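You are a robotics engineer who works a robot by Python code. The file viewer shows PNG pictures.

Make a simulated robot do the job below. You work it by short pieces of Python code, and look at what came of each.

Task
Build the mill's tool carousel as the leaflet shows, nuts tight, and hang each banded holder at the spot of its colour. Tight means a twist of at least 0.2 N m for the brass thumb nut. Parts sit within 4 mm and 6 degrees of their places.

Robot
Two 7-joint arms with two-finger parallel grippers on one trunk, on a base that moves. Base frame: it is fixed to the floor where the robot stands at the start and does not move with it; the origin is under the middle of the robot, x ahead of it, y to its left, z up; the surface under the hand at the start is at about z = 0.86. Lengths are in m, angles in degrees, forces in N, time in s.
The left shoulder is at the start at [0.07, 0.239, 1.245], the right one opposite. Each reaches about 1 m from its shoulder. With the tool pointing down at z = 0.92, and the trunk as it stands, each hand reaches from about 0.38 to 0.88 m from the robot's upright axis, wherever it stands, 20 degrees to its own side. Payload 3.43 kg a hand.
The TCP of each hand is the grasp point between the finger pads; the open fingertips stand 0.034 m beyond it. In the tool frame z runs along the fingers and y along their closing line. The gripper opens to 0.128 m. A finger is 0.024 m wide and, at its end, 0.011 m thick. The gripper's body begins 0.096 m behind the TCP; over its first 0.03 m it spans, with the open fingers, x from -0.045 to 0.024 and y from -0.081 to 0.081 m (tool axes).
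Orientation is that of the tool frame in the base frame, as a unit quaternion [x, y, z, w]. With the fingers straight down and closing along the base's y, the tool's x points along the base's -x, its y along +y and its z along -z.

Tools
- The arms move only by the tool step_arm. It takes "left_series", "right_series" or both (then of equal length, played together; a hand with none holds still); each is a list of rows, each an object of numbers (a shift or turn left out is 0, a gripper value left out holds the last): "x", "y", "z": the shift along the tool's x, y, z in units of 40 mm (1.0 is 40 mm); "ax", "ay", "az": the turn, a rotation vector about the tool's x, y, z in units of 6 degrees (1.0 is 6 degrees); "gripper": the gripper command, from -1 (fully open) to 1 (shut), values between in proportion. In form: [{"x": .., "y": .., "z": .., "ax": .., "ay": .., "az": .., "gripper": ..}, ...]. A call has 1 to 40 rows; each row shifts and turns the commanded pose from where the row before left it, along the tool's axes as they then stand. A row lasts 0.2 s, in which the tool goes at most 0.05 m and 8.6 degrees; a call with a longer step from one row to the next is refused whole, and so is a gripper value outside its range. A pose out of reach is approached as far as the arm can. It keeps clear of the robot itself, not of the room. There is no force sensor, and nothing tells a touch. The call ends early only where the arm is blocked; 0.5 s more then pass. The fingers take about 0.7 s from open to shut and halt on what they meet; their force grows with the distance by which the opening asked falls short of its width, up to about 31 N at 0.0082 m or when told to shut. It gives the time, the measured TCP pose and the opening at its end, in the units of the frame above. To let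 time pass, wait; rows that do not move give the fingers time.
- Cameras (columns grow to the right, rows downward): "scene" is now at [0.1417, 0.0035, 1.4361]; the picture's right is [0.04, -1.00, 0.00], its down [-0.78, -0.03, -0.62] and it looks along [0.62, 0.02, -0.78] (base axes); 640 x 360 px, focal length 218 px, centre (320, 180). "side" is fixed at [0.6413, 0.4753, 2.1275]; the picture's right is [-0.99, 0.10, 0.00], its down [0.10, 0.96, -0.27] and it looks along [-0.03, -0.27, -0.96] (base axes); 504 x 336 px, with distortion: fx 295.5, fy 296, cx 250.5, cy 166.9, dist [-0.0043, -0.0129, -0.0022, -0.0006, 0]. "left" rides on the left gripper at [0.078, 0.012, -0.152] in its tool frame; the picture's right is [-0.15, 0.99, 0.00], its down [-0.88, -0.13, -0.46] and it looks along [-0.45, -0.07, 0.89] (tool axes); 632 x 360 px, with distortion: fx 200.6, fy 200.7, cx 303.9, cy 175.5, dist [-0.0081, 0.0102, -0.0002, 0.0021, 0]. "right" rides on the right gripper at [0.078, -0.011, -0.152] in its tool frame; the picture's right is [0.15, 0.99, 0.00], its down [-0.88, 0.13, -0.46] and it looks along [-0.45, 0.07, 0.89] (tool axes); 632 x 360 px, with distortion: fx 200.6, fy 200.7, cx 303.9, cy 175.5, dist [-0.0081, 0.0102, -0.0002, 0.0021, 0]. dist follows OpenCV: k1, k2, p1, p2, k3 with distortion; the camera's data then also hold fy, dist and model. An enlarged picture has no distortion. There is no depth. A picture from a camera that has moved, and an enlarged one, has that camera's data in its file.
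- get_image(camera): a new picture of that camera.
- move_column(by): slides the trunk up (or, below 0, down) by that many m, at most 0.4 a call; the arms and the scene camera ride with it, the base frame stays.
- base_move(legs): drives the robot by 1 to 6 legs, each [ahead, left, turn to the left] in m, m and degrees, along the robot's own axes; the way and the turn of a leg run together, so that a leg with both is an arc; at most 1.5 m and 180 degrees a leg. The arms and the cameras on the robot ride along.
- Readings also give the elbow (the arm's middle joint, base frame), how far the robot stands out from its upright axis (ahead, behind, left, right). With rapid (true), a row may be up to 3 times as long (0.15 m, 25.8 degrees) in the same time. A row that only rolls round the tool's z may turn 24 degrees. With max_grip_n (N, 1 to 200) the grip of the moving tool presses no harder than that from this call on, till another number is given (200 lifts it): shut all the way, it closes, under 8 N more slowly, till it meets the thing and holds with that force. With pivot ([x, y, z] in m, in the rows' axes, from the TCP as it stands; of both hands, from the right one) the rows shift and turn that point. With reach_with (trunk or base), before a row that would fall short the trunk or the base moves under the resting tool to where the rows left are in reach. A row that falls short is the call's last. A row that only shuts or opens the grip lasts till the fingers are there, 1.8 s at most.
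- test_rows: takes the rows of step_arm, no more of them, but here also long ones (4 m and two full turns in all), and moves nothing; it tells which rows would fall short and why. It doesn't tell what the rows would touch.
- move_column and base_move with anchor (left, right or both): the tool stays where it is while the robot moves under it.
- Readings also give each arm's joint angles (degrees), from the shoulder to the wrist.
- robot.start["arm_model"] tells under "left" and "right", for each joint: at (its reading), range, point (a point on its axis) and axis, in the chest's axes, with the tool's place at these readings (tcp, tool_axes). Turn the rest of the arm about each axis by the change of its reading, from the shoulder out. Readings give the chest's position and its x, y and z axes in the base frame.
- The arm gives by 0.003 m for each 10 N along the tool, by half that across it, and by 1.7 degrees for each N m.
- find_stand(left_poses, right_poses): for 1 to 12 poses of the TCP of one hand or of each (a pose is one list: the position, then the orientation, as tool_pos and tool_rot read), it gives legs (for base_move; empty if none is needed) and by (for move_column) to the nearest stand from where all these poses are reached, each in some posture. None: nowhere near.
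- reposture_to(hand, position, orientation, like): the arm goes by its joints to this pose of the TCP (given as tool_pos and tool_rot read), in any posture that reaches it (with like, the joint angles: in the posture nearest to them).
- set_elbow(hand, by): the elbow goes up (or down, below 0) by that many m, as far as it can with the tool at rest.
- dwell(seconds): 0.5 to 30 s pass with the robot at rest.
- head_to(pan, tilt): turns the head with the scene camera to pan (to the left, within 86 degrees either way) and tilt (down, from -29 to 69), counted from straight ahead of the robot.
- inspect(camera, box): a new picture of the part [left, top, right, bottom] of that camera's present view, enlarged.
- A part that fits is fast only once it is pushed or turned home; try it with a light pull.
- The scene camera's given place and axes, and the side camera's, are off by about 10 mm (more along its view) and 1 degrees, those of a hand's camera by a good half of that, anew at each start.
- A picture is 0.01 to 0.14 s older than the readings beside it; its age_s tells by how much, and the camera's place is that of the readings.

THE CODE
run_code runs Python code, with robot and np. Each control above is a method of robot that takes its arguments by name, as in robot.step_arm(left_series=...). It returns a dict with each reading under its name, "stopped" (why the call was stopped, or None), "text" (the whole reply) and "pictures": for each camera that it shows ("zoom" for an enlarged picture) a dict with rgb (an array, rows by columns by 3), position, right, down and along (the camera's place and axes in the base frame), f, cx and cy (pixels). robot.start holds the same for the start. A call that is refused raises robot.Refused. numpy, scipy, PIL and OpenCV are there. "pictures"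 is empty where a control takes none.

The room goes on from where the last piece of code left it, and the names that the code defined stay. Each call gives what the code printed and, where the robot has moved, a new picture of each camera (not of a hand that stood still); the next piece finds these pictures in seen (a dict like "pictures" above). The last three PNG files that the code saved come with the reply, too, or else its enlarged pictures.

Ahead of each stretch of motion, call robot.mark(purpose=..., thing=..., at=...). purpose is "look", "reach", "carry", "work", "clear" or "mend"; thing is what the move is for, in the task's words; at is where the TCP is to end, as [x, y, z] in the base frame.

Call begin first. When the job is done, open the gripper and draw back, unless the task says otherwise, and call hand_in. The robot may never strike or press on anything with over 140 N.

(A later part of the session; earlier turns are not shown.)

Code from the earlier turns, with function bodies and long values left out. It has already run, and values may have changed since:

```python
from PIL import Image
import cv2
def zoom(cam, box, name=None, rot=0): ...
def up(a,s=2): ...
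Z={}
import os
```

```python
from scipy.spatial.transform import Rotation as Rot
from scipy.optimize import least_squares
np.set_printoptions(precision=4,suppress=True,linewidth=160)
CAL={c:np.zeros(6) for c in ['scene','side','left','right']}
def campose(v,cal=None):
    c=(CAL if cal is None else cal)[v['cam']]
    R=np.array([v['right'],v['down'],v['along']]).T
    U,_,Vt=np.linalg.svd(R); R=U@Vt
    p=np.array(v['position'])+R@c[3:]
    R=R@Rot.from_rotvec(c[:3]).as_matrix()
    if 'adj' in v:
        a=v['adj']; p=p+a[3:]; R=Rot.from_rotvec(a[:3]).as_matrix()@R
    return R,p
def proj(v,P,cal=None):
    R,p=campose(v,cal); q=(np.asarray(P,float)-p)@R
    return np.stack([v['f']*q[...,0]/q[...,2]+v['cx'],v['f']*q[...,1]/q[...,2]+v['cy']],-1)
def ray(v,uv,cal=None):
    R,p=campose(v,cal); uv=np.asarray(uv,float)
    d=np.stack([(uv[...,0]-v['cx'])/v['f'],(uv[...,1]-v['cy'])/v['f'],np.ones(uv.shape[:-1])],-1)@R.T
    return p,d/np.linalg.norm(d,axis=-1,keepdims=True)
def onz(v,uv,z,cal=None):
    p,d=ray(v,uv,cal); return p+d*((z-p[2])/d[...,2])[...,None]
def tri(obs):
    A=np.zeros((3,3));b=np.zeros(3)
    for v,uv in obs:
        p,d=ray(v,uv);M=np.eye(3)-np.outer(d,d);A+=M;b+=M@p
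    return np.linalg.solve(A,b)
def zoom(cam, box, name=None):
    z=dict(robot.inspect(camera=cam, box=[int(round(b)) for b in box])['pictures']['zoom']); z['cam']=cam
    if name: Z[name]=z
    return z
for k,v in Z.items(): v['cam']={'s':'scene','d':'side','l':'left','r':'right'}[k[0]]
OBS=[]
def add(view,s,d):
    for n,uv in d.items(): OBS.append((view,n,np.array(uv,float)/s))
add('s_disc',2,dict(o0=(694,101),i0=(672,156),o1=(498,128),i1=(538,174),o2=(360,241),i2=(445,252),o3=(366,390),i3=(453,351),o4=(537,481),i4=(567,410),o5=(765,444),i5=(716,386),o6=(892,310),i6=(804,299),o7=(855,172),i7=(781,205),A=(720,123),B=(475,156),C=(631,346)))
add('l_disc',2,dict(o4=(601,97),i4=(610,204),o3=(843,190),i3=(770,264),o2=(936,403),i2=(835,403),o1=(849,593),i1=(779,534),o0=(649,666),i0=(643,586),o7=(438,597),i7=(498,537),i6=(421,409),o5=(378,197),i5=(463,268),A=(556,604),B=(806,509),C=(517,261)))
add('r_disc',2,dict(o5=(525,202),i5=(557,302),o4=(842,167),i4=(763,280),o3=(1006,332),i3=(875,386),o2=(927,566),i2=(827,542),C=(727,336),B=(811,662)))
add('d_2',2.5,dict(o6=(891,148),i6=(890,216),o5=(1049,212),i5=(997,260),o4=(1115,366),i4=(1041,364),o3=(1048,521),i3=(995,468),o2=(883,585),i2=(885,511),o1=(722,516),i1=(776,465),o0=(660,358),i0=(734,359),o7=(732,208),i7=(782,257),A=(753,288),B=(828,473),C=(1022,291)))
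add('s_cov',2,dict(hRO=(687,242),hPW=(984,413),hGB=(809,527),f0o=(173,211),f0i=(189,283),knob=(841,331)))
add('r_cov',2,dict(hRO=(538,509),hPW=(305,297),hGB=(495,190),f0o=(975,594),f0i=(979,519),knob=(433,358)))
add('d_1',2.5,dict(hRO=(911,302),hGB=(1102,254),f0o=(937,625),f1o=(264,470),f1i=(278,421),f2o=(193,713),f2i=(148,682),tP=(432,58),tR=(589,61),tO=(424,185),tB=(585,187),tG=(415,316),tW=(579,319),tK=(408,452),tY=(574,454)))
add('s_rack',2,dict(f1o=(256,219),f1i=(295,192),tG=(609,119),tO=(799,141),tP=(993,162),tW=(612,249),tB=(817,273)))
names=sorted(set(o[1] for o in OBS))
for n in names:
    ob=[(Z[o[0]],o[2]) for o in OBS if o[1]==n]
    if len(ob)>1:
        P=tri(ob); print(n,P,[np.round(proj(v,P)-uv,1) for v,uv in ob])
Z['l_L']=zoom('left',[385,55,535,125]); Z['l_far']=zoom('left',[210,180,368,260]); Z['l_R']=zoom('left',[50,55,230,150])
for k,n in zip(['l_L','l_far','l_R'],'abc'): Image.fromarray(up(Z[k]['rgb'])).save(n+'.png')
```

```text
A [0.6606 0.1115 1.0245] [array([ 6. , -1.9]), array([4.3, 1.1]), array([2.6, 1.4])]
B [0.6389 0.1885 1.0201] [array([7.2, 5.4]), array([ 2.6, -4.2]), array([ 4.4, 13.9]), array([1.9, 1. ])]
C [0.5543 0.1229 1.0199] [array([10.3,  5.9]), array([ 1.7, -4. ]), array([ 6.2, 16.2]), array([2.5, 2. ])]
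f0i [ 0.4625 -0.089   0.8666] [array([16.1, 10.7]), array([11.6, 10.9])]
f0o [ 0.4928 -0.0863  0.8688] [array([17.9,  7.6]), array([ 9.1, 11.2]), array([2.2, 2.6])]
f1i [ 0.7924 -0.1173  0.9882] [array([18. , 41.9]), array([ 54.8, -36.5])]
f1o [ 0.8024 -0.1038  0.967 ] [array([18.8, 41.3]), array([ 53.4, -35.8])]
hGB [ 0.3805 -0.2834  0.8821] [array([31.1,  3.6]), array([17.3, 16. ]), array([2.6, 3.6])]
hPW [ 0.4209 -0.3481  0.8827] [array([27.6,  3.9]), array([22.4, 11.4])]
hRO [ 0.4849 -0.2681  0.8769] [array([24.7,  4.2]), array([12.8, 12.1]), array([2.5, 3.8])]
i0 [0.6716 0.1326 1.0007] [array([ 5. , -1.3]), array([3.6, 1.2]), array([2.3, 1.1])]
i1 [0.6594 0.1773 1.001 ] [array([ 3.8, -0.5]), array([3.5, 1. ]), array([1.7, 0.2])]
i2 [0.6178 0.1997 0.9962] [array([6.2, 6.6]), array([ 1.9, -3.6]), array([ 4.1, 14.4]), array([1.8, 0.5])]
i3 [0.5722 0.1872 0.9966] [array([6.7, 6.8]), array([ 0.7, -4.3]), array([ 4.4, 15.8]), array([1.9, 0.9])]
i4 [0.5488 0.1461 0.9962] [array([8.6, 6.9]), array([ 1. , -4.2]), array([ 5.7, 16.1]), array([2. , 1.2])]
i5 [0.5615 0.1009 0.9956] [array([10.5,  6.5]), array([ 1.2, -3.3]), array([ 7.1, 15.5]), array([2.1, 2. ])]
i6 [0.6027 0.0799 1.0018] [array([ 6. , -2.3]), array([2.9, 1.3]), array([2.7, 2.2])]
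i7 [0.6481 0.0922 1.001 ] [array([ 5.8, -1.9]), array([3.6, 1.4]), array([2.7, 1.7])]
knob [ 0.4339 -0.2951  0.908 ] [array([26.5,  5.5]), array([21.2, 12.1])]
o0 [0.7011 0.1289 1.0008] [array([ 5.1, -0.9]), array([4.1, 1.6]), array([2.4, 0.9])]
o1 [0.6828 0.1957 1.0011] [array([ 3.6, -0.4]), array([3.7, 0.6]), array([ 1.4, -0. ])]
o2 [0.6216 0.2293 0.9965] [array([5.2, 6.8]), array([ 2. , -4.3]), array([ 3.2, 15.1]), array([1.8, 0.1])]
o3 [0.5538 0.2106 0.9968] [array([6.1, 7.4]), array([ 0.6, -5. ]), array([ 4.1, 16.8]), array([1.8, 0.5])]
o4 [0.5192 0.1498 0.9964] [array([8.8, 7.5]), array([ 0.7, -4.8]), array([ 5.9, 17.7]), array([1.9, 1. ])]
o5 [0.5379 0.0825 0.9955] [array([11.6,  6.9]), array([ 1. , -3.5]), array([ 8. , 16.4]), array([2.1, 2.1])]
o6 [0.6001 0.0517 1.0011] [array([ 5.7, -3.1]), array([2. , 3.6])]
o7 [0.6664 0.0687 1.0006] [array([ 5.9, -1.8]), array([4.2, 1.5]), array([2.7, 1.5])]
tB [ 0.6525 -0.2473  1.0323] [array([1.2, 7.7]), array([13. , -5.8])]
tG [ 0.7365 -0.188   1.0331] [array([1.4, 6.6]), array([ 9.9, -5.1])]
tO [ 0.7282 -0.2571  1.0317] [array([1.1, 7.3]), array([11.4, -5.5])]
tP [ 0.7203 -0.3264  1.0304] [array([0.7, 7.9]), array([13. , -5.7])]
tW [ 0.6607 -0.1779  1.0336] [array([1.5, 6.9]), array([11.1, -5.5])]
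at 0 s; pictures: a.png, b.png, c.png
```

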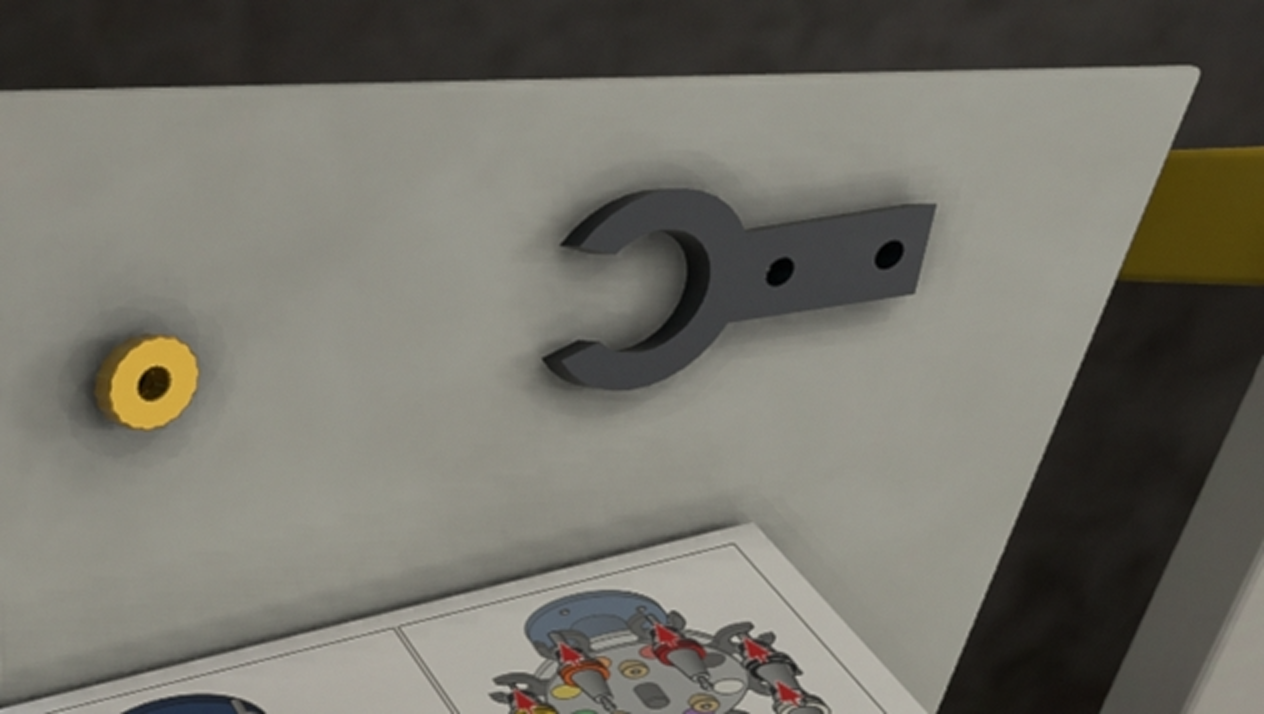

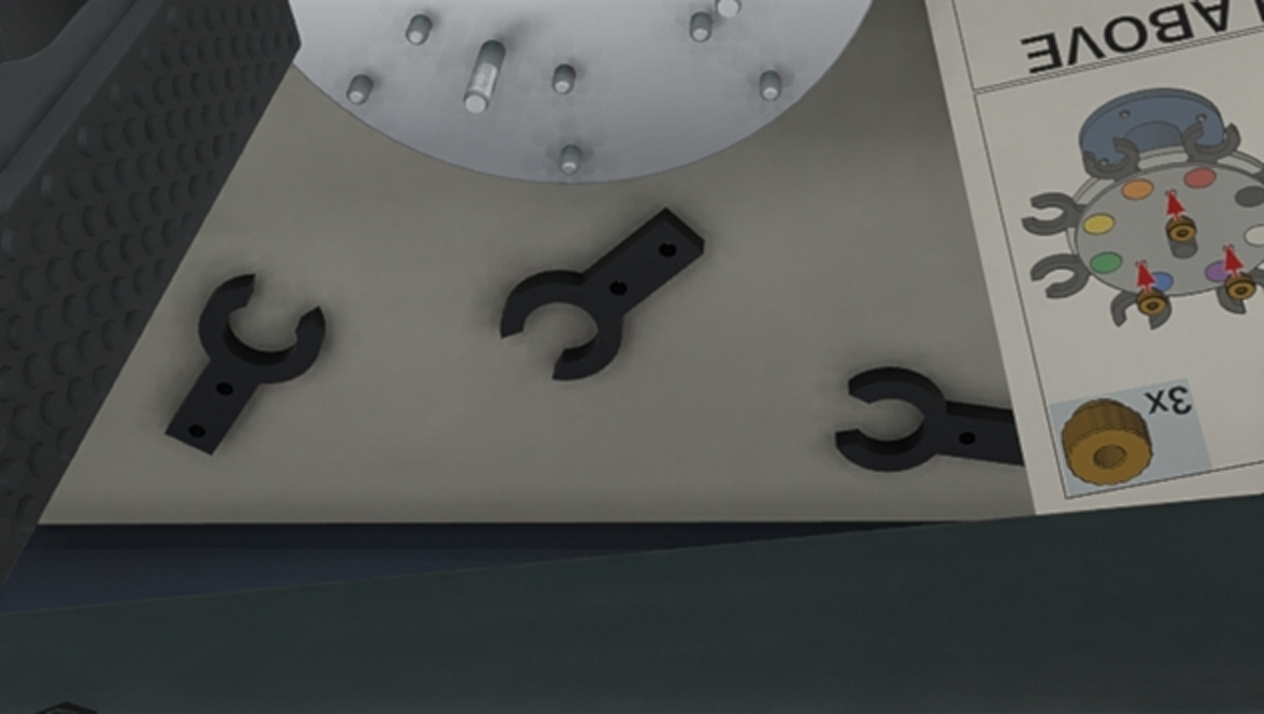

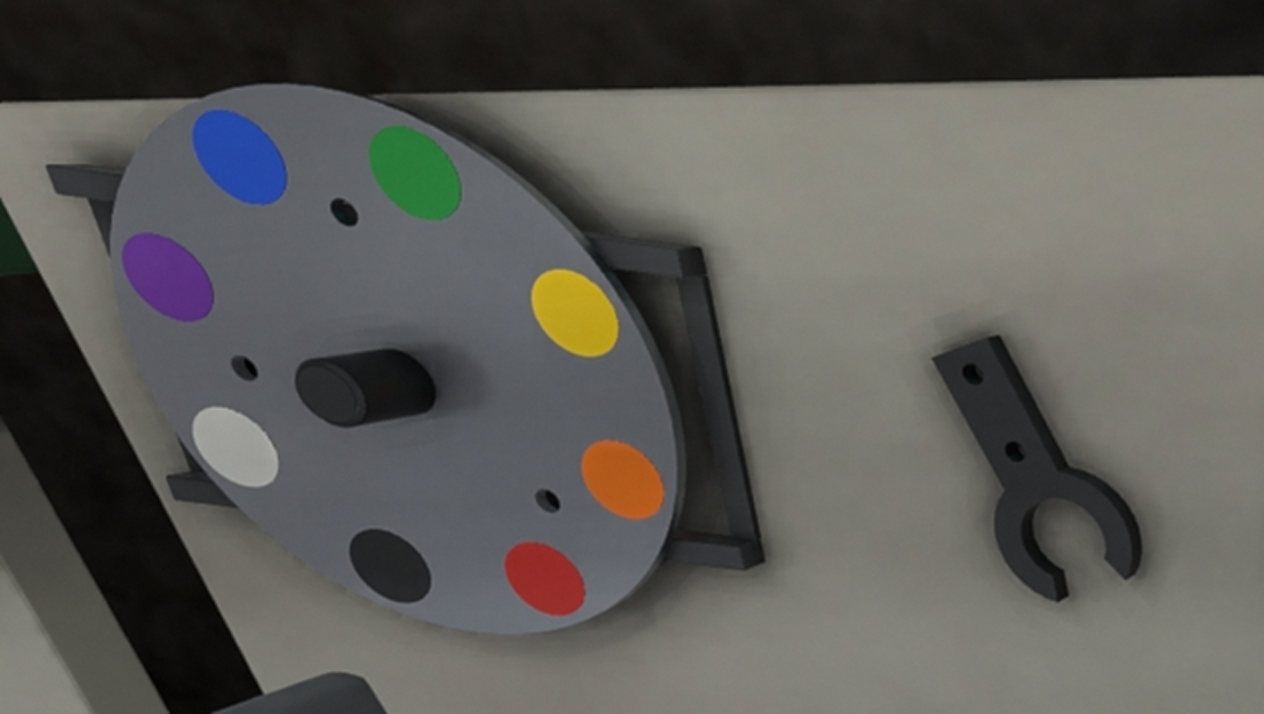

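```python
OBS=[(v,({'f1o':'f2o','f1i':'f2i'}.get(n,n) if v=='s_rack' else n),uv) for v,n,uv in OBS]
add('l_L',2,dict(n0=(154,383),f7o=(780,271),f7i=(889,254)))
add('l_far',2,dict(f2o=(225,388),f2i=(197,431),f3o=(618,288),f3i=(667,250),f4o=(968,438)))
add('l_R',2,dict(hGB=(344,211),hPW=(244,368),hRO=(547,500),knob=(328,391),f0i=(972,373),f0o=(1014,451)))
add('d_2',2.5,dict(f2i=(216,14),f2o=(266,49),f3o=(358,428),f3i=(400,477),f4o=(136,770)))
add('d_3',2.5,dict(f4o=(294,105),f4i=(285,146),f5o=(305,273),f5i=(262,278),f6o=(357,501),f6i=(369,545),f7o=(975,624),f7i=(982,672),n0=(933,349),n2=(234,670)))
add('d_1',2.5,dict(n1=(286,334)))
zoom('scene',[95,165,205,215],'s_L'); zoom('right',[185,120,405,244],'r_fing'); zoom('left',[205,125,425,249],'l_fing')
for k,n in zip(['s_L','r_fing','l_fing'],'abc'): Image.fromarray(up(Z[k]['rgb'])).save(n+'.png')
```

```text
at 0 s; pictures: a.png, b.png, c.png
```

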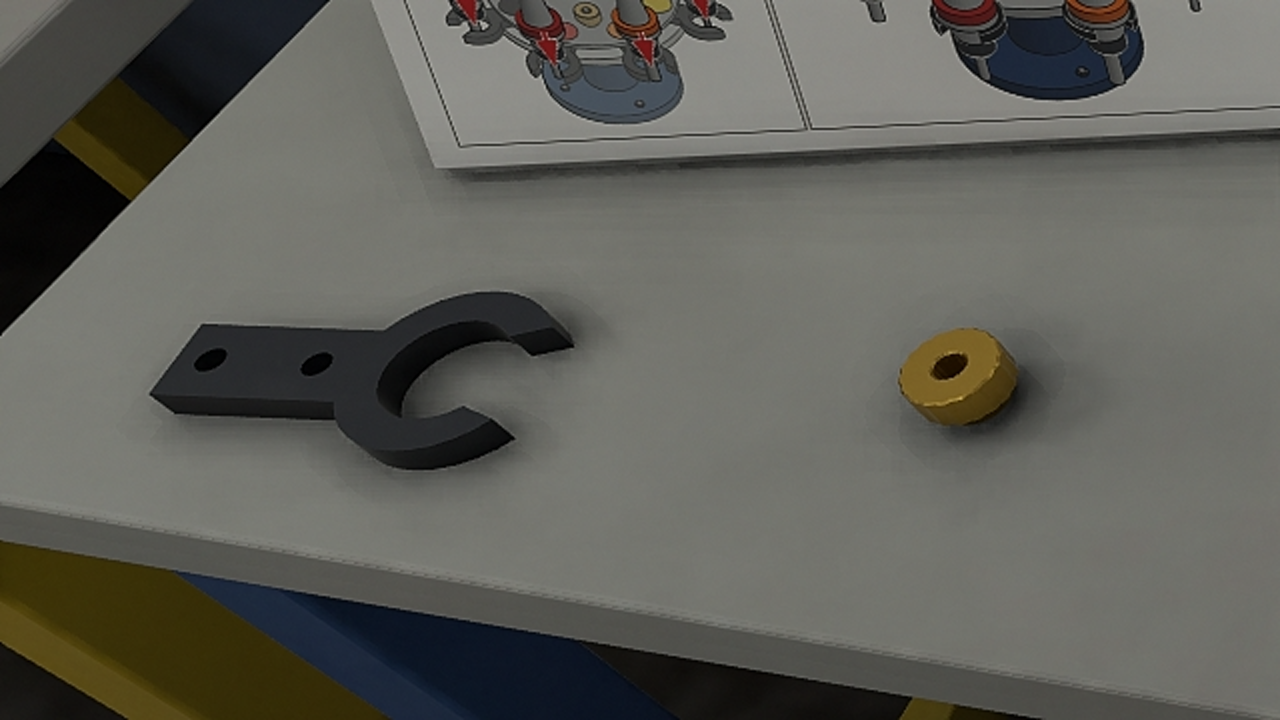

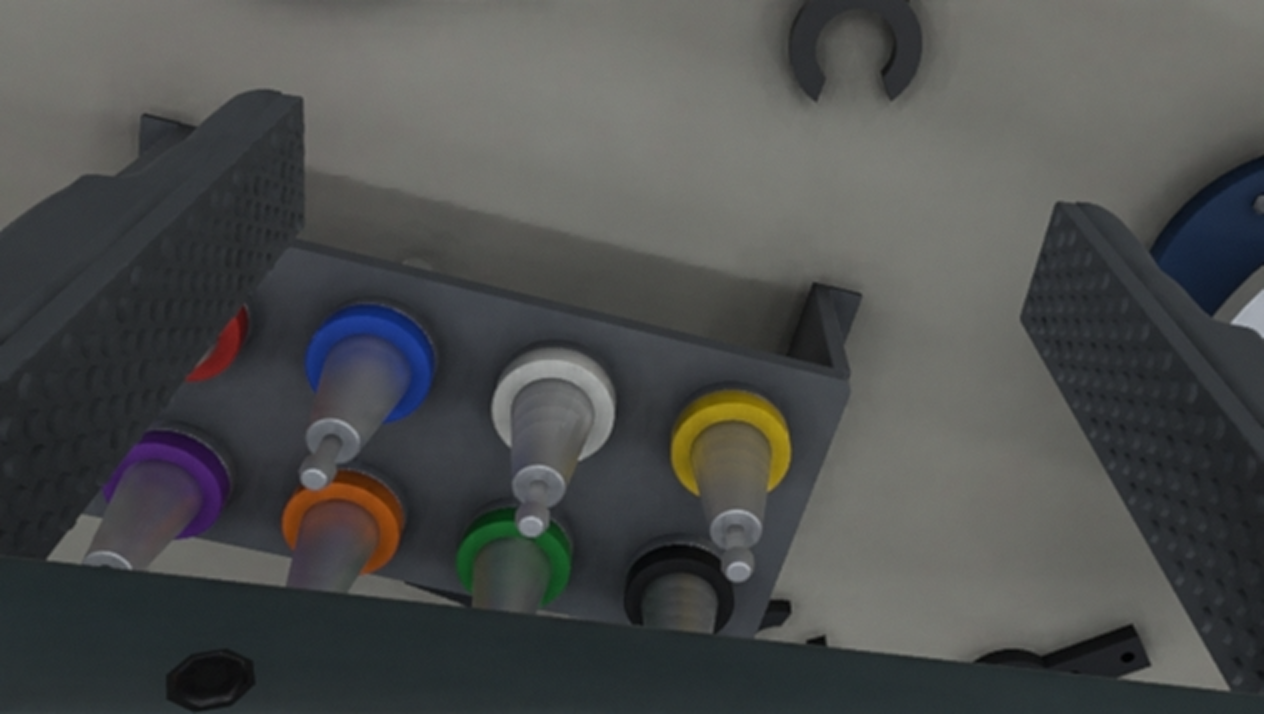

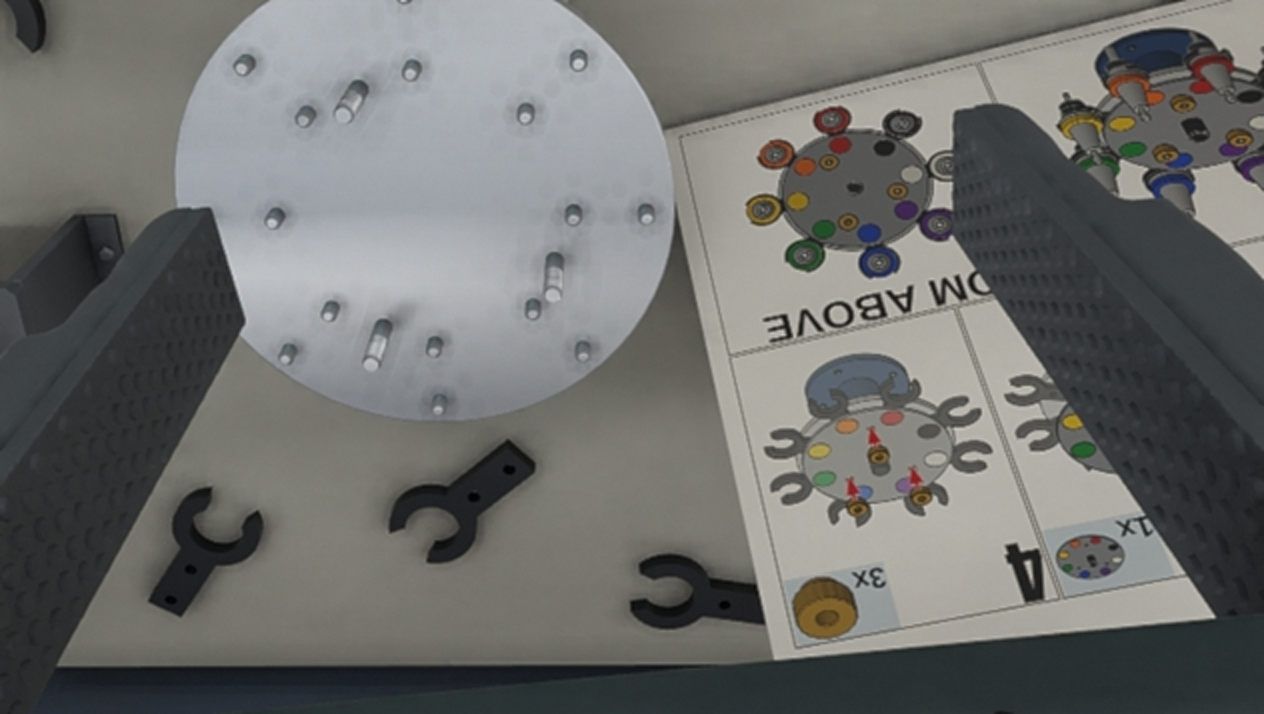

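```python
add('s_L',2,dict(f7i=(210,360),f7o=(316,364),n0=(949,366)))
add('r_fing',2,dict(tB=(313,479),tW=(531,525),tY=(738,571),f3i=(1127,657)))
st=robot.start
def Tof(r,h): return Rot.from_quat(r[h+'_tool_rot']).as_matrix(), np.array(r[h+'_tool_pos'])
FOBS=[] # (view, hand pose R,p, width, sx, sy, uv)
def addf(view,h,r,s,d):
    R,p=Tof(r,h)
    for (sx,sy),uv in d.items(): FOBS.append((view,R,p,r[h+'_gripper_width'],sx,sy,np.array(uv,float)/s))
addf('r_fing','right',st,2,{(1,-1):(303,98),(-1,-1):(304,228),(1,1):(1057,203),(-1,1):(1021,318)})
addf('l_fing','left',st,2,{(1,-1):(211,208),(-1,-1):(244,322),(1,1):(954,113),(-1,1):(954,233)})
for view,R,p,w,sx,sy,uv in FOBS:
    v=Z[view]; o,d=ray(v,uv); o=R.T@(o-p); d=R.T@d
    print(view,sx,sy,o+d*(0.034-o[2])/d[2], o+d*(sy*w/2-o[1])/d[1])
G=dict(cx=.61,cy=.14,yaw=np.radians(-6),ri=.062,ro=.092,rs=.058,zp=1.0,zs=1.022,zf=.868,fa=.012,fz=.034,fx=0.0)
PT={}
def getP(n,g,pt):
    if len(n)==2 and n[0] in 'io' and n[1].isdigit():
        a=g['yaw']+int(n[1])*np.pi/4; r=g['r'+n[0]]
        return np.array([g['cx']+r*np.cos(a),g['cy']+r*np.sin(a),g['zp']])
    if n in ('A','B','C'):
        a=g['yaw']+np.radians(dict(A=-22.5,B=67.5,C=202.5)[n])
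        return np.array([g['cx']+g['rs']*np.cos(a),g['cy']+g['rs']*np.sin(a),g['zs']])
    return pt[n]
def isstruct(n): return (len(n)==2 and n[0] in 'io' and n[1].isdigit()) or n in ('A','B','C')
def BA(sig=0.6,verbose=True):
    global G,PT
    names=sorted(set(o[1] for o in OBS if not isstruct(o[1])))
    for n in names:
        if n not in PT:
            ob=[(Z[o[0]],o[2]) for o in OBS if o[1]==n]
            PT[n]=tri(ob) if len(set(tuple(v['position']) for v,_ in ob))>1 else onz(ob[0][0],ob[0][1],1.03 if n[0]=='t' else .87)
    gk=list(G); cams=list(CAL)
    x0=np.concatenate([np.concatenate([CAL[c] for c in cams]),[G[k] for k in gk],np.concatenate([PT[n] for n in names])])
    def unpack(x):
        cal={c:x[6*i:6*i+6] for i,c in enumerate(cams)}; g=dict(zip(gk,x[24:24+len(gk)])); pt=dict(zip(names,x[24+len(gk):].reshape(-1,3))); return cal,g,pt
    byv={}
    for v,n,uv in OBS: byv.setdefault(v,[]).append((n,uv))
    def res(x,det=False):
        cal,g,pt=unpack(x); out=[];D={}
        for v,l in byv.items():
            e=proj(Z[v],np.array([getP(n,g,pt) for n,_ in l]),cal)-np.array([uv for _,uv in l]); out.append(e.ravel()/sig); D[v]=e
        for view,R,p,w,sx,sy,uv in FOBS:
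            e=proj(Z[view],p+R@np.array([g['fx']+sx*g['fa'],sy*w/2,g['fz']]),cal)-uv; out.append(e/1.0); D.setdefault('F'+view,[]); D['F'+view].append(e)
        for c in cams:
            s=1 if c in('scene','side') else .6
            out.append(cal[c][:3]/(np.radians(.7)*s)); out.append(cal[c][3:]/(.007*s))
        out.append([(g['fz']-.034)/.001,g['fx']/.0005])
        for n in names:
            if n[0]=='f' and n[1].isdigit():
                out.append([(pt[n][2]-g['zf'])/.0002])
                if n[2]=='o' and n[:2]+'i' in pt: out.append([(np.linalg.norm(pt[n]-pt[n[:2]+'i'])-(g['ro']-g['ri']))/.0003])
        for grp in (['hRO','hPW','hGB'],[n for n in names if n[0]=='t'],[n for n in names if n[0]=='n']):
            zz=np.array([pt[n][2] for n in grp]); out.append((zz-zz.mean())/.0002)
        return D if det else np.concatenate(out)
    s=least_squares(res,x0,x_scale=.001,loss='soft_l1',f_scale=2)
    cal,G,PT=unpack(s.x); CAL.update(cal)
    sd=np.sqrt(np.diag(np.linalg.pinv(s.jac.T@s.jac)))
    if verbose:
        for i,c in enumerate(cams): print(c,np.degrees(CAL[c][:3]),CAL[c][3:]*1000,'sd',np.degrees(sd[6*i:6*i+3]),sd[6*i+3:6*i+6]*1000)
        print({k:(round(float(G[k]),4),round(float(sd[24+i]),4)) for i,k in enumerate(gk)})
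        print({k:round(float(np.sqrt(np.mean(np.square(e)))),2) for k,e in res(s.x,True).items()})
BA()
for n,p in PT.items(): print(n,p)
```

```text
r_fing 1 -1 [ 0.0159 -0.0661  0.034 ] [ 0.0184 -0.064   0.0267]
r_fing -1 -1 [-0.0072 -0.066   0.034 ] [-0.004  -0.064   0.0271]
r_fing 1 1 [0.0162 0.061  0.034 ] [0.0137 0.064  0.0415]
r_fing -1 1 [-0.0061  0.061   0.034 ] [-0.0094  0.064   0.0414]
l_fing 1 -1 [ 0.0083 -0.062   0.034 ] [ 0.0065 -0.0639  0.0389]
l_fing -1 -1 [-0.0145 -0.0625  0.034 ] [-0.0162 -0.0639  0.0375]
l_fing 1 1 [0.0066 0.066  0.034 ] [0.0094 0.0639 0.0268]
l_fing -1 1 [-0.0156  0.0661  0.034 ] [-0.0119  0.0639  0.0266]
scene [-0.904   0.3466 -0.7583] [ 12.1031  -4.0429 -21.5053] sd [0.0836 0.0892 0.066 ] [1.0233 1.156  0.9742]
side [ 0.1508 -0.0951  0.2814] [ 4.719  -1.2392  6.3303] sd [0.1024 0.1247 0.0906] [2.4679 2.025  1.7915]
left [ 0.0101 -0.4719 -0.6191] [-0.4088 -3.0406 -1.271 ] sd [0.0763 0.0664 0.0733] [0.3296 0.6919 0.9856]
right [-0.2035 -0.4059  0.1128] [3.2608 3.8037 1.5565] sd [0.1082 0.0849 0.0675] [0.3849 0.7428 0.9818]
{'cx': (0.6089, 0.0007), 'cy': (0.1329, 0.0003), 'yaw': (-0.1236, 0.0016), 'ri': (0.0618, 0.0001), 'ro': (0.0917, 0.0001), 'rs': (0.0579, 0.0002), 'zp': (0.9956, 0.0012), 'zs': (1.0198, 0.0011), 'zf': (0.8672, 0.0013), 'fa': (0.0113, 0.0001), 'fz': (0.0341, 0.0009), 'fx': (-0.0, 0.0005)}
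{'s_disc': 0.28, 'l_disc': 0.34, 'r_disc': 0.33, 'd_2': 0.21, 's_cov': 0.23, 'r_cov': 0.24, 'd_1': 0.19, 's_rack': 0.18, 'l_L': 0.12, 'l_far': 0.24, 'l_R': 0.2, 'd_3': 0.19, 's_L': 0.14, 'r_fing': 0.18, 'Fr_fing': 0.71, 'Fl_fing': 0.66}
f0i [ 0.4614 -0.099   0.8672]
f0o [ 0.4911 -0.0943  0.8672]
f1i [ 0.8234 -0.249   0.8672]
f1o [ 0.8325 -0.2205  0.8672]
f2i [ 0.8986 -0.107   0.8672]
f2o [ 0.8763 -0.0871  0.8672]
f3i [0.8271 0.124  0.8672]
f3o [0.8443 0.0995 0.8672]
f4i [0.9565 0.2712 0.8672]
f4o [0.9484 0.2425 0.8672]
f5i [0.9755 0.3621 0.8672]
f5o [0.9455 0.3619 0.8672]
f6i [0.9088 0.5476 0.8672]
f6o [0.9156 0.5184 0.8672]
f7i [0.5069 0.6701 0.8672]
f7o [0.5071 0.6402 0.8672]
hGB [ 0.377  -0.2961  0.8752]
hPW [ 0.4206 -0.3661  0.8752]
hRO [ 0.4826 -0.2783  0.8752]
knob [ 0.4331 -0.3092  0.9049]
n0 [0.5117 0.461  0.8734]
n1 [ 0.8154 -0.2962  0.8734]
n2 [1.0002 0.6156 0.8734]
tB [ 0.648  -0.2598  1.0342]
tG [ 0.7322 -0.1995  1.0342]
tK [ 0.7403 -0.1304  1.0342]
tO [ 0.723  -0.2687  1.0342]
tP [ 0.7145 -0.338   1.0342]
tR [ 0.6398 -0.3283  1.0342]
tW [ 0.6564 -0.19    1.0342]
tY [ 0.665  -0.1207  1.0342]
at 0 s; pictures: none, as the robot has not moved
```

```python
def ortho(v,c,ang,z,half=(.06,.04),res=.0001):
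    nx,ny=int(2*half[0]/res),int(2*half[1]/res)
    u=(np.arange(nx)+.5)*res-half[0]; w=half[1]-(np.arange(ny)+.5)*res
    U,W=np.meshgrid(u,w); ca,sa=np.cos(ang),np.sin(ang)
    P=np.stack([c[0]+U*ca-W*sa,c[1]+U*sa+W*ca,np.full_like(U,z)],-1)
    uv=proj(v,P).astype(np.float32)-.5
    return cv2.remap(v['rgb'],uv[...,0],uv[...,1],cv2.INTER_CUBIC)
def grid(im,half,res,step=.01):
    im=im.copy()
    for k in np.arange(-20,21)*step:
        x=int(round((k+half[0])/res)); y=int(round((half[1]-k)/res))
        if 0<=x<im.shape[1]: im[::6,x]=(255,0,0) if abs(k)>1e-9 else (0,255,0)
        if 0<=y<im.shape[0]: im[y,::6]=(255,0,0) if abs(k)>1e-9 else (0,255,0)
    return im
def gam(im,g=.6): return (255*(im/255.)**g).astype(np.uint8)
def fpose(n):
    o,i=PT[n+'o'],PT[n+'i']; d=o-i; return (o+i)/2+d/np.linalg.norm(d)*.015,np.arctan2(d[1],d[0])
c,a=fpose('f7')
c2=c[:2]+.01*np.array([np.cos(a),np.sin(a)])
Image.fromarray(np.vstack([grid(gam(ortho(Z[k],c2,a,G['zf'])),(.06,.04),.0001) for k in ['l_L','s_L']])).save('a.png')
# leaflet corners
for nm,ob in dict(
  TR=[(Z['d_3'],np.array([472,28])/2.5),(Z['l_far'],np.array([1036,515])/2)],
  BR=[(Z['d_3'],np.array([731,54])/2.5),(Z['l_disc'],np.array([960,281])/2)],
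  BL=[(Z['d_3'],np.array([868,656])/2.5),(Z['l_L'],np.array([752,523])/2),(Z['s_L'],np.array([436,168])/2)]).items():
    P=tri(ob); print(nm,P,[np.round(proj(v,P)-uv,1) for v,uv in ob])
print('TL',onz(Z['d_3'],np.array([619,799])/2.5,1.045))
for uv in [(148,782),(1052,798)]: print('table',onz(Z['d_3'],np.array(uv)/2.5,.859))
for uv in [(90,31),(1160,46)]: print('table',onz(Z['d_1'],np.array(uv)/2.5,.859))
zoom('scene',[165,184,191,199],'s_nut'); zoom('scene',[262,150,302,172],'s_pin')
Image.fromarray(up(gam(Z['s_nut']['rgb']))).save('b.png');Image.fromarray(up(Z['s_pin']['rgb'])).save('c.png')
```

```text
TR [0.7843 0.2495 1.0822] [array([1.1, 2.5]), array([-6.2,  3.6])]
BR [0.6295 0.2377 0.8646] [array([-0., -0.]), array([ 0., -0.])]
BL [0.581  0.6531 0.8615] [array([-0.3, -0.2]), array([ 0.4, -0.1]), array([-0.6,  0.4])]
TL [0.7369 0.686  1.045 ]
table [1.0627 0.6796 0.859 ]
table [0.4709 0.7524 0.859 ]
table [ 0.9154 -0.507   0.859 ]
table [ 0.3238 -0.4324  0.859 ]
at 0 s; pictures: a.png, b.png, c.png
```

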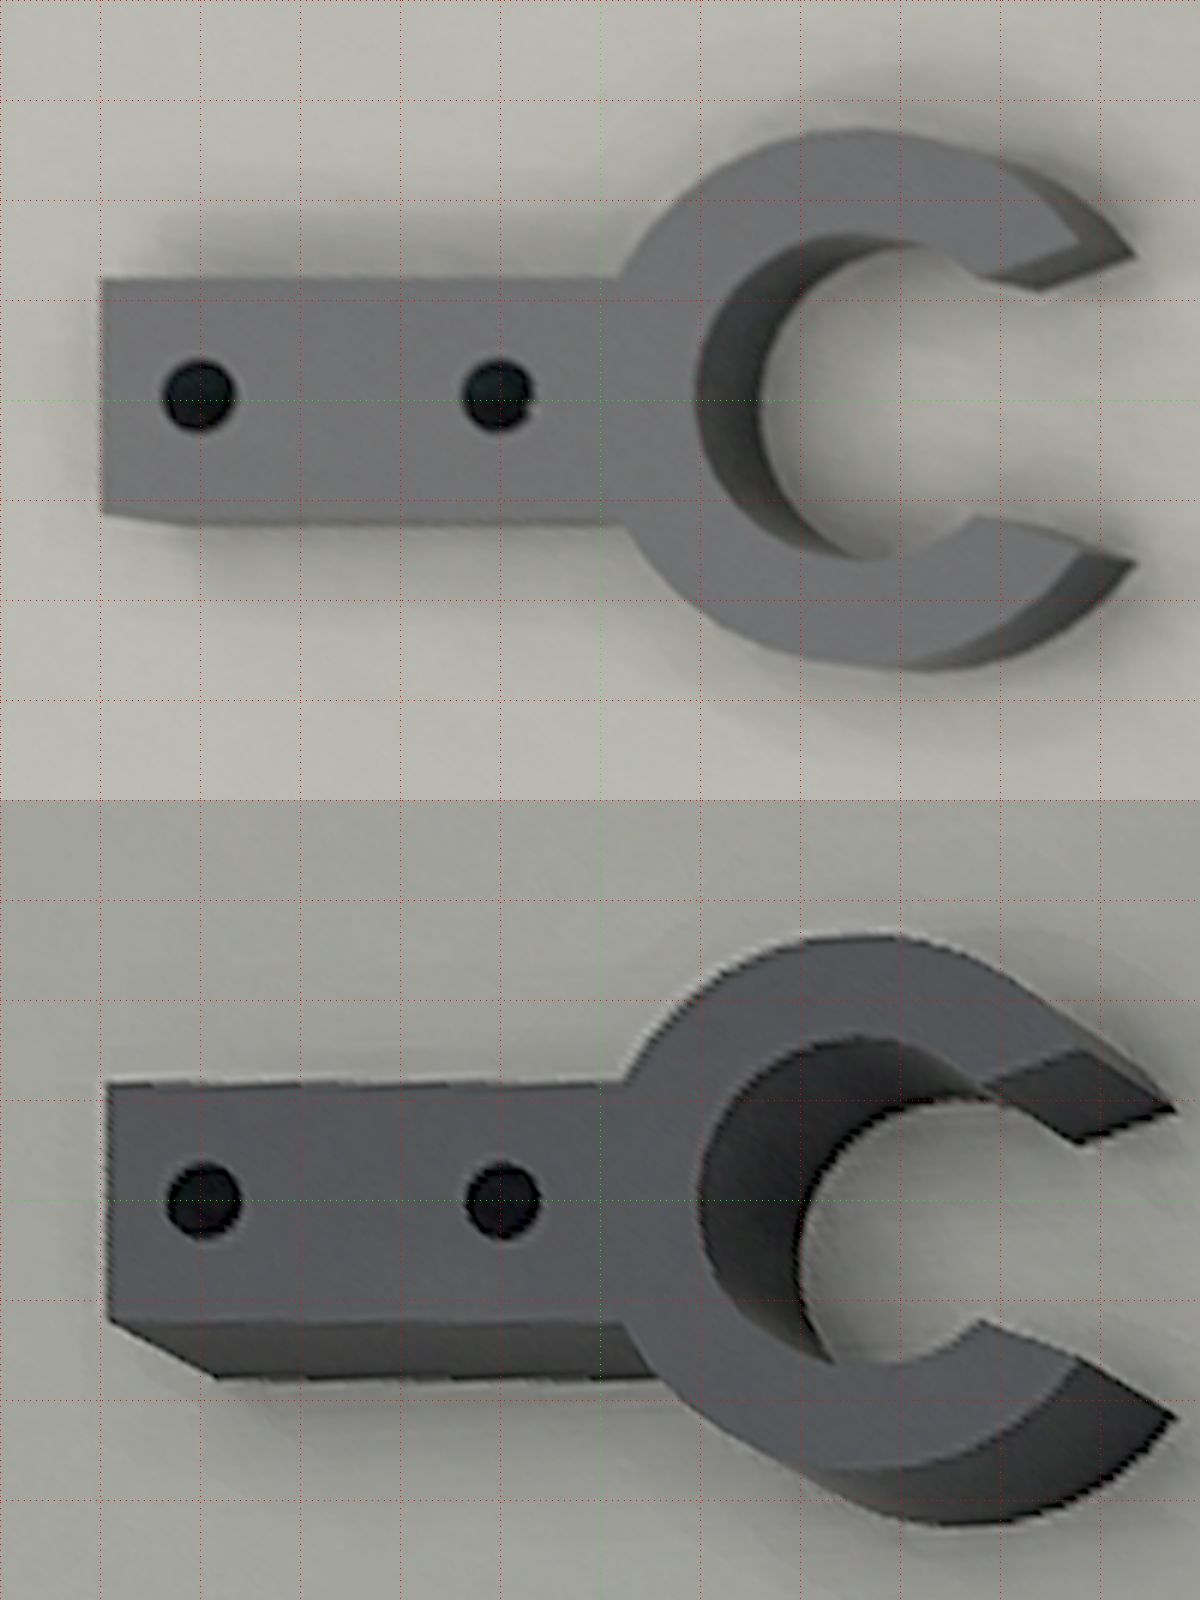

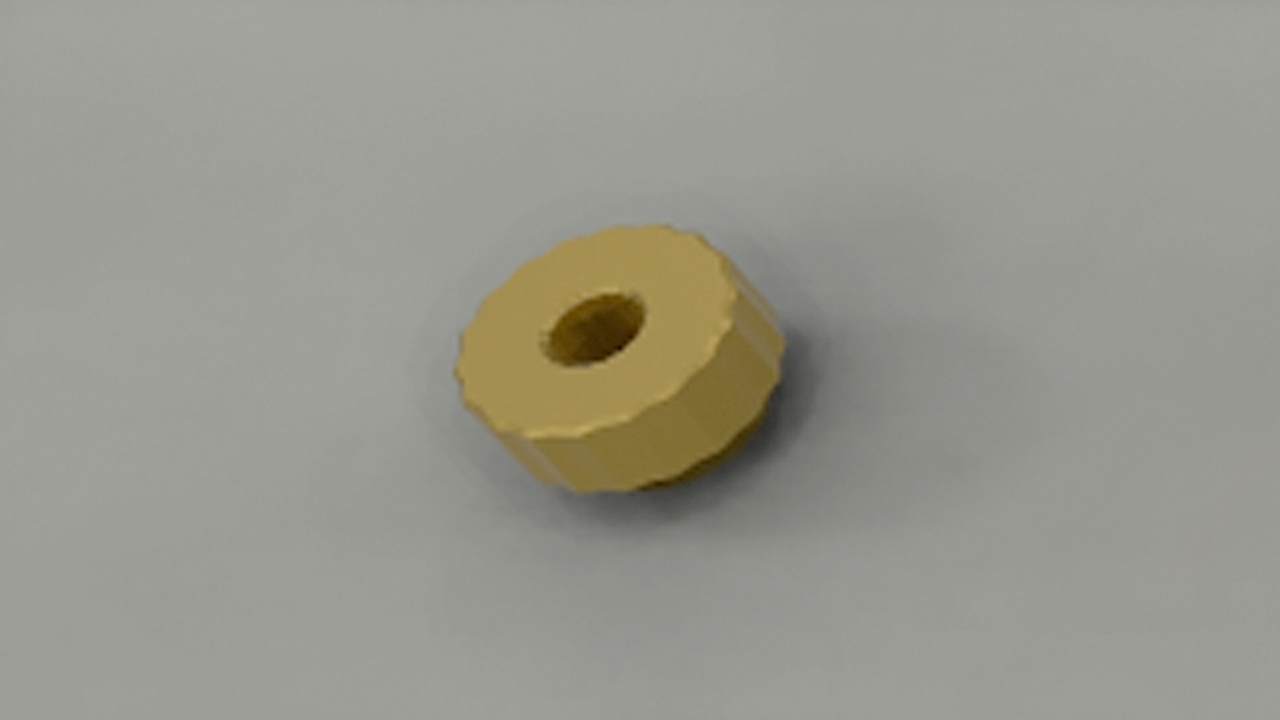

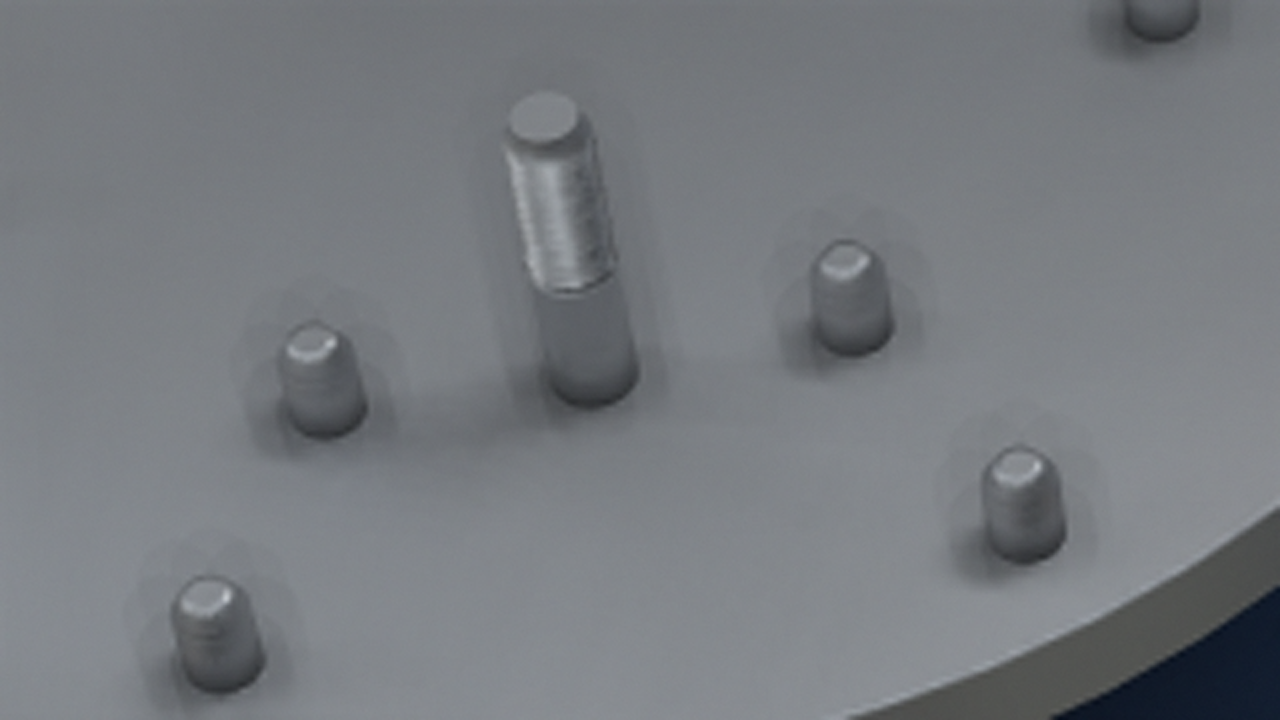

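```python
def circ(c,r,z,n=72,a0=0,a1=2*np.pi):
    t=np.linspace(a0,a1,n); return np.stack([c[0]+r*np.cos(t),c[1]+r*np.sin(t),np.full(n,z)],-1)
def overlay(v,curves,s=2,g=.7,col=(255,0,0),dots=True):
    im=up(gam(v['rgb'],g),s).copy()
    for C in curves:
        uv=proj(v,C)*s-.5
        if dots:
            for p in uv: 
                if np.all(np.abs(p)<1e4): cv2.circle(im,tuple(np.round(p*16).astype(int)),12,col,-1,cv2.LINE_AA,4)
        else: cv2.polylines(im,[np.round(uv*16).astype(np.int32)],False,col,1,cv2.LINE_AA,4)
    return im
def zalong(v,uv,xy):
    p,d=ray(v,uv); t=((np.array(xy[:2])-p[:2])@d[:2])/(d[:2]@d[:2]); return p[2]+t*d[2]
v=Z['s_L']; top=onz(v,np.array([150,394])/2,G['zf']); print('fork t',G['zf']-zalong(v,np.array([176,413])/2,top))
top=onz(v,np.array([494,421])/2,G['zf']); print('fork t',G['zf']-zalong(v,np.array([515,439])/2,top))
v=Z['s_pin']
for t,b in [((311,343),(326,405)),((845,262),(853,324)),((206,598),(222,657)),((1017,467),(1025,528))]:
    top=onz(v,np.array(t)/2,G['zp']); print('pin h',G['zp']-zalong(v,np.array(b)/2,top))
top=onz(v,np.array((544,117))/2,G['zs']); print('stud',G['zs']-zalong(v,np.array((592,370))/2,top),G['zs']-zalong(v,np.array((573,256))/2,top))
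zd=G['zp']-.0085
cur=[circ((G['cx'],G['cy']),.1,zd,200)]
for n in ['i4','i5','o4','o5']:
    P=getP(n,G,PT); cur+=[circ(P,.002,P[2],12),circ(P,.0035,zd,24)]
P=getP('C',G,PT); cur+=[circ(P,.003,P[2],24),circ(P,.004,zd,24)]
Image.fromarray(overlay(v,cur)).save('a.png')
P=PT['n0']
Image.fromarray(overlay(Z['s_nut'],[circ(P,.014,P[2]),circ(P,.004,P[2],24),circ(P,.014,P[2]-.009),circ(P,.011,.858)])).save('b.png')
cur=[]
for n in 'YWBRGOP':
    P=PT['t'+n]; cur+=[circ(P,.003,P[2],12),circ(P,.0085,P[2]-.02,24),circ(P,.022,P[2]-.07,48)]
Image.fromarray(overlay(Z['s_rack'],cur)).save('c.png')
```

```text
fork t 0.009467739963532229
fork t 0.008956194831069242
pin h 0.008178800979487644
pin h 0.008131708903728607
pin h 0.007890845873751995
pin h 0.008114696881532102
stud 0.03227331262284849 0.017454844660039992
at 0 s; pictures: a.png, b.png, c.png
```

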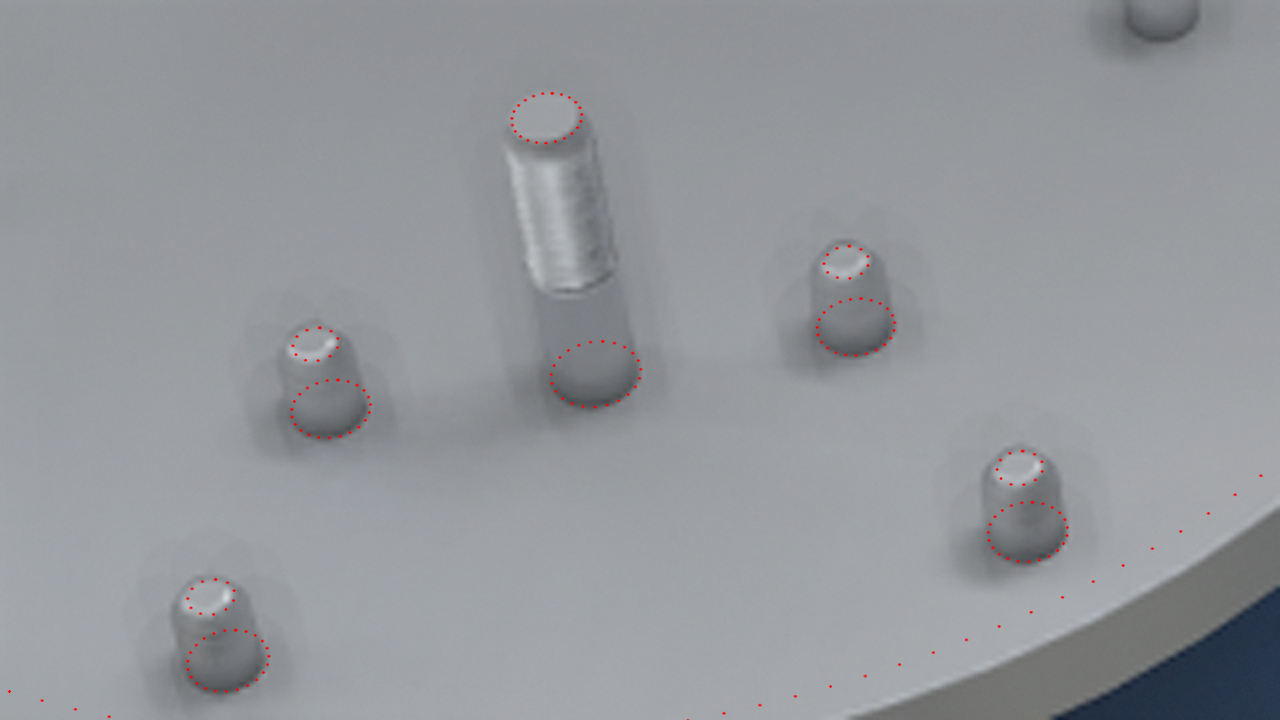

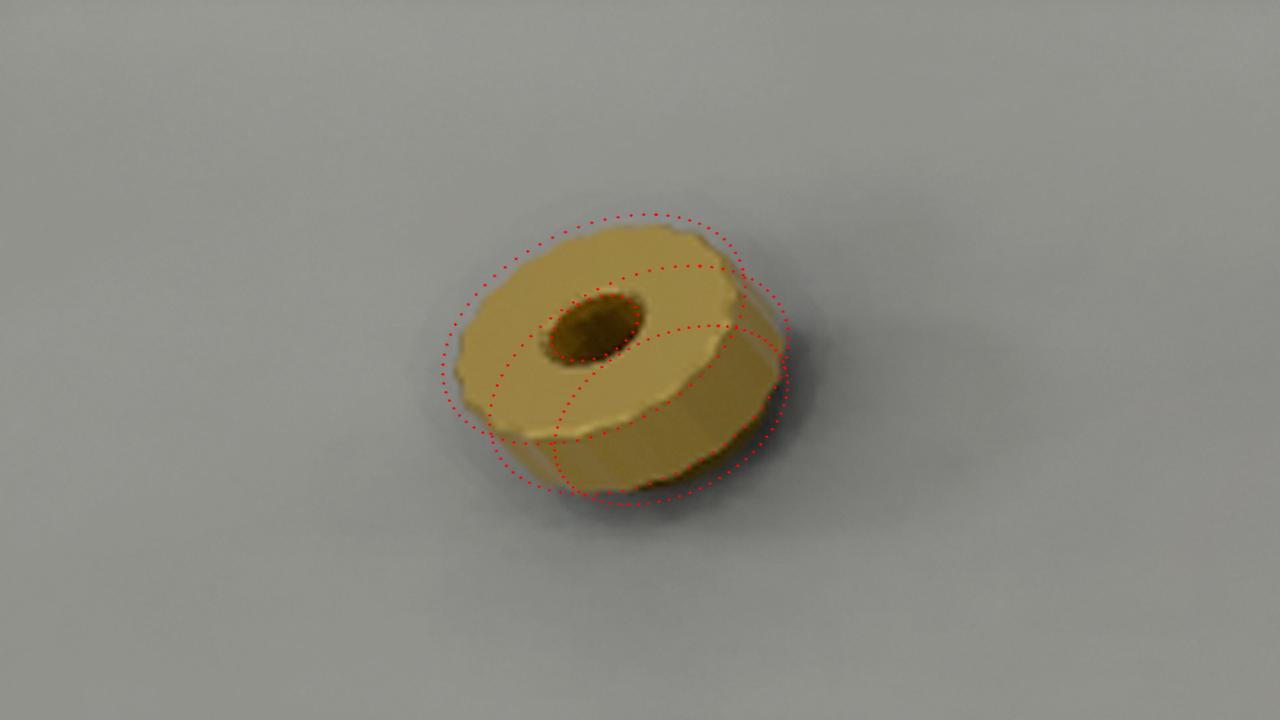

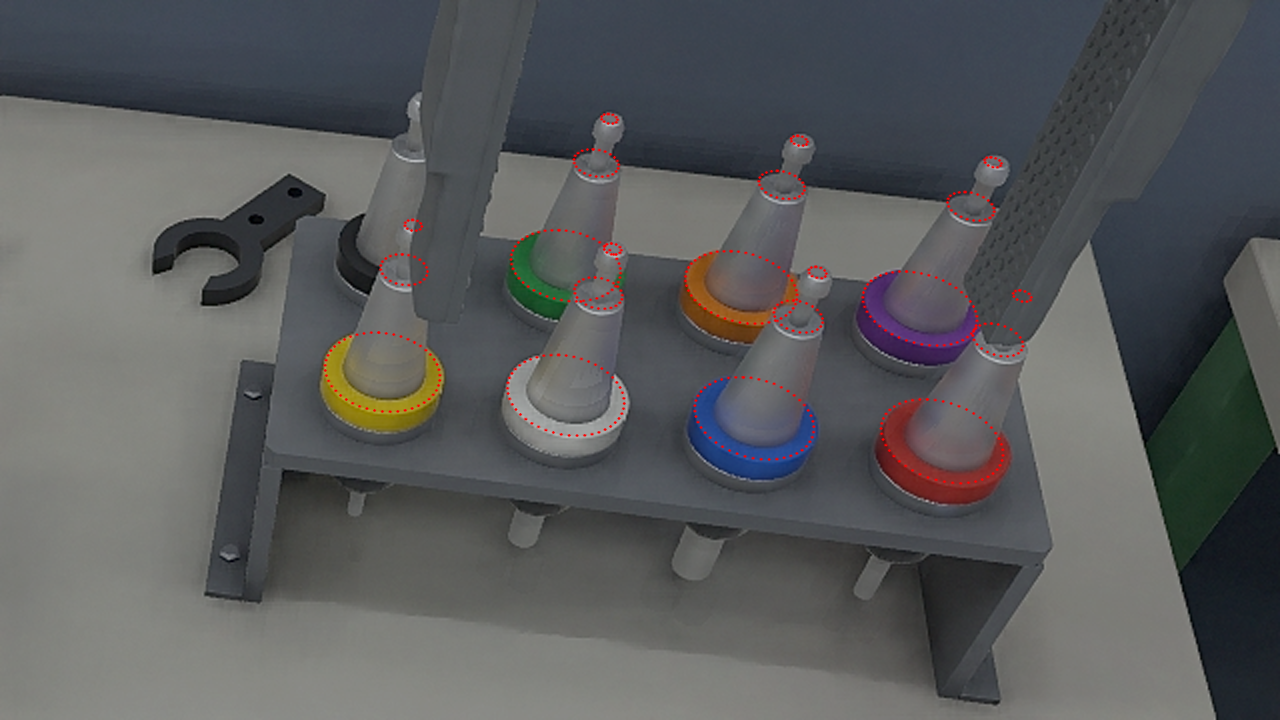

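```python
zoom('scene',[130,180,490,360],'s_under'); zoom('side',[200,30,504,260],'d_rob'); zoom('scene',[80,30,300,154],'s_leaf')
Image.fromarray(up(gam(Z['s_under']['rgb'],.5))).save('a.png');Image.fromarray(up(gam(Z['d_rob']['rgb'],.6),2.5)).save('b.png');Image.fromarray(up(gam(Z['s_leaf']['rgb'],.6))).save('c.png')
```

```text
at 0 s; pictures: a.png, b.png, c.png
```

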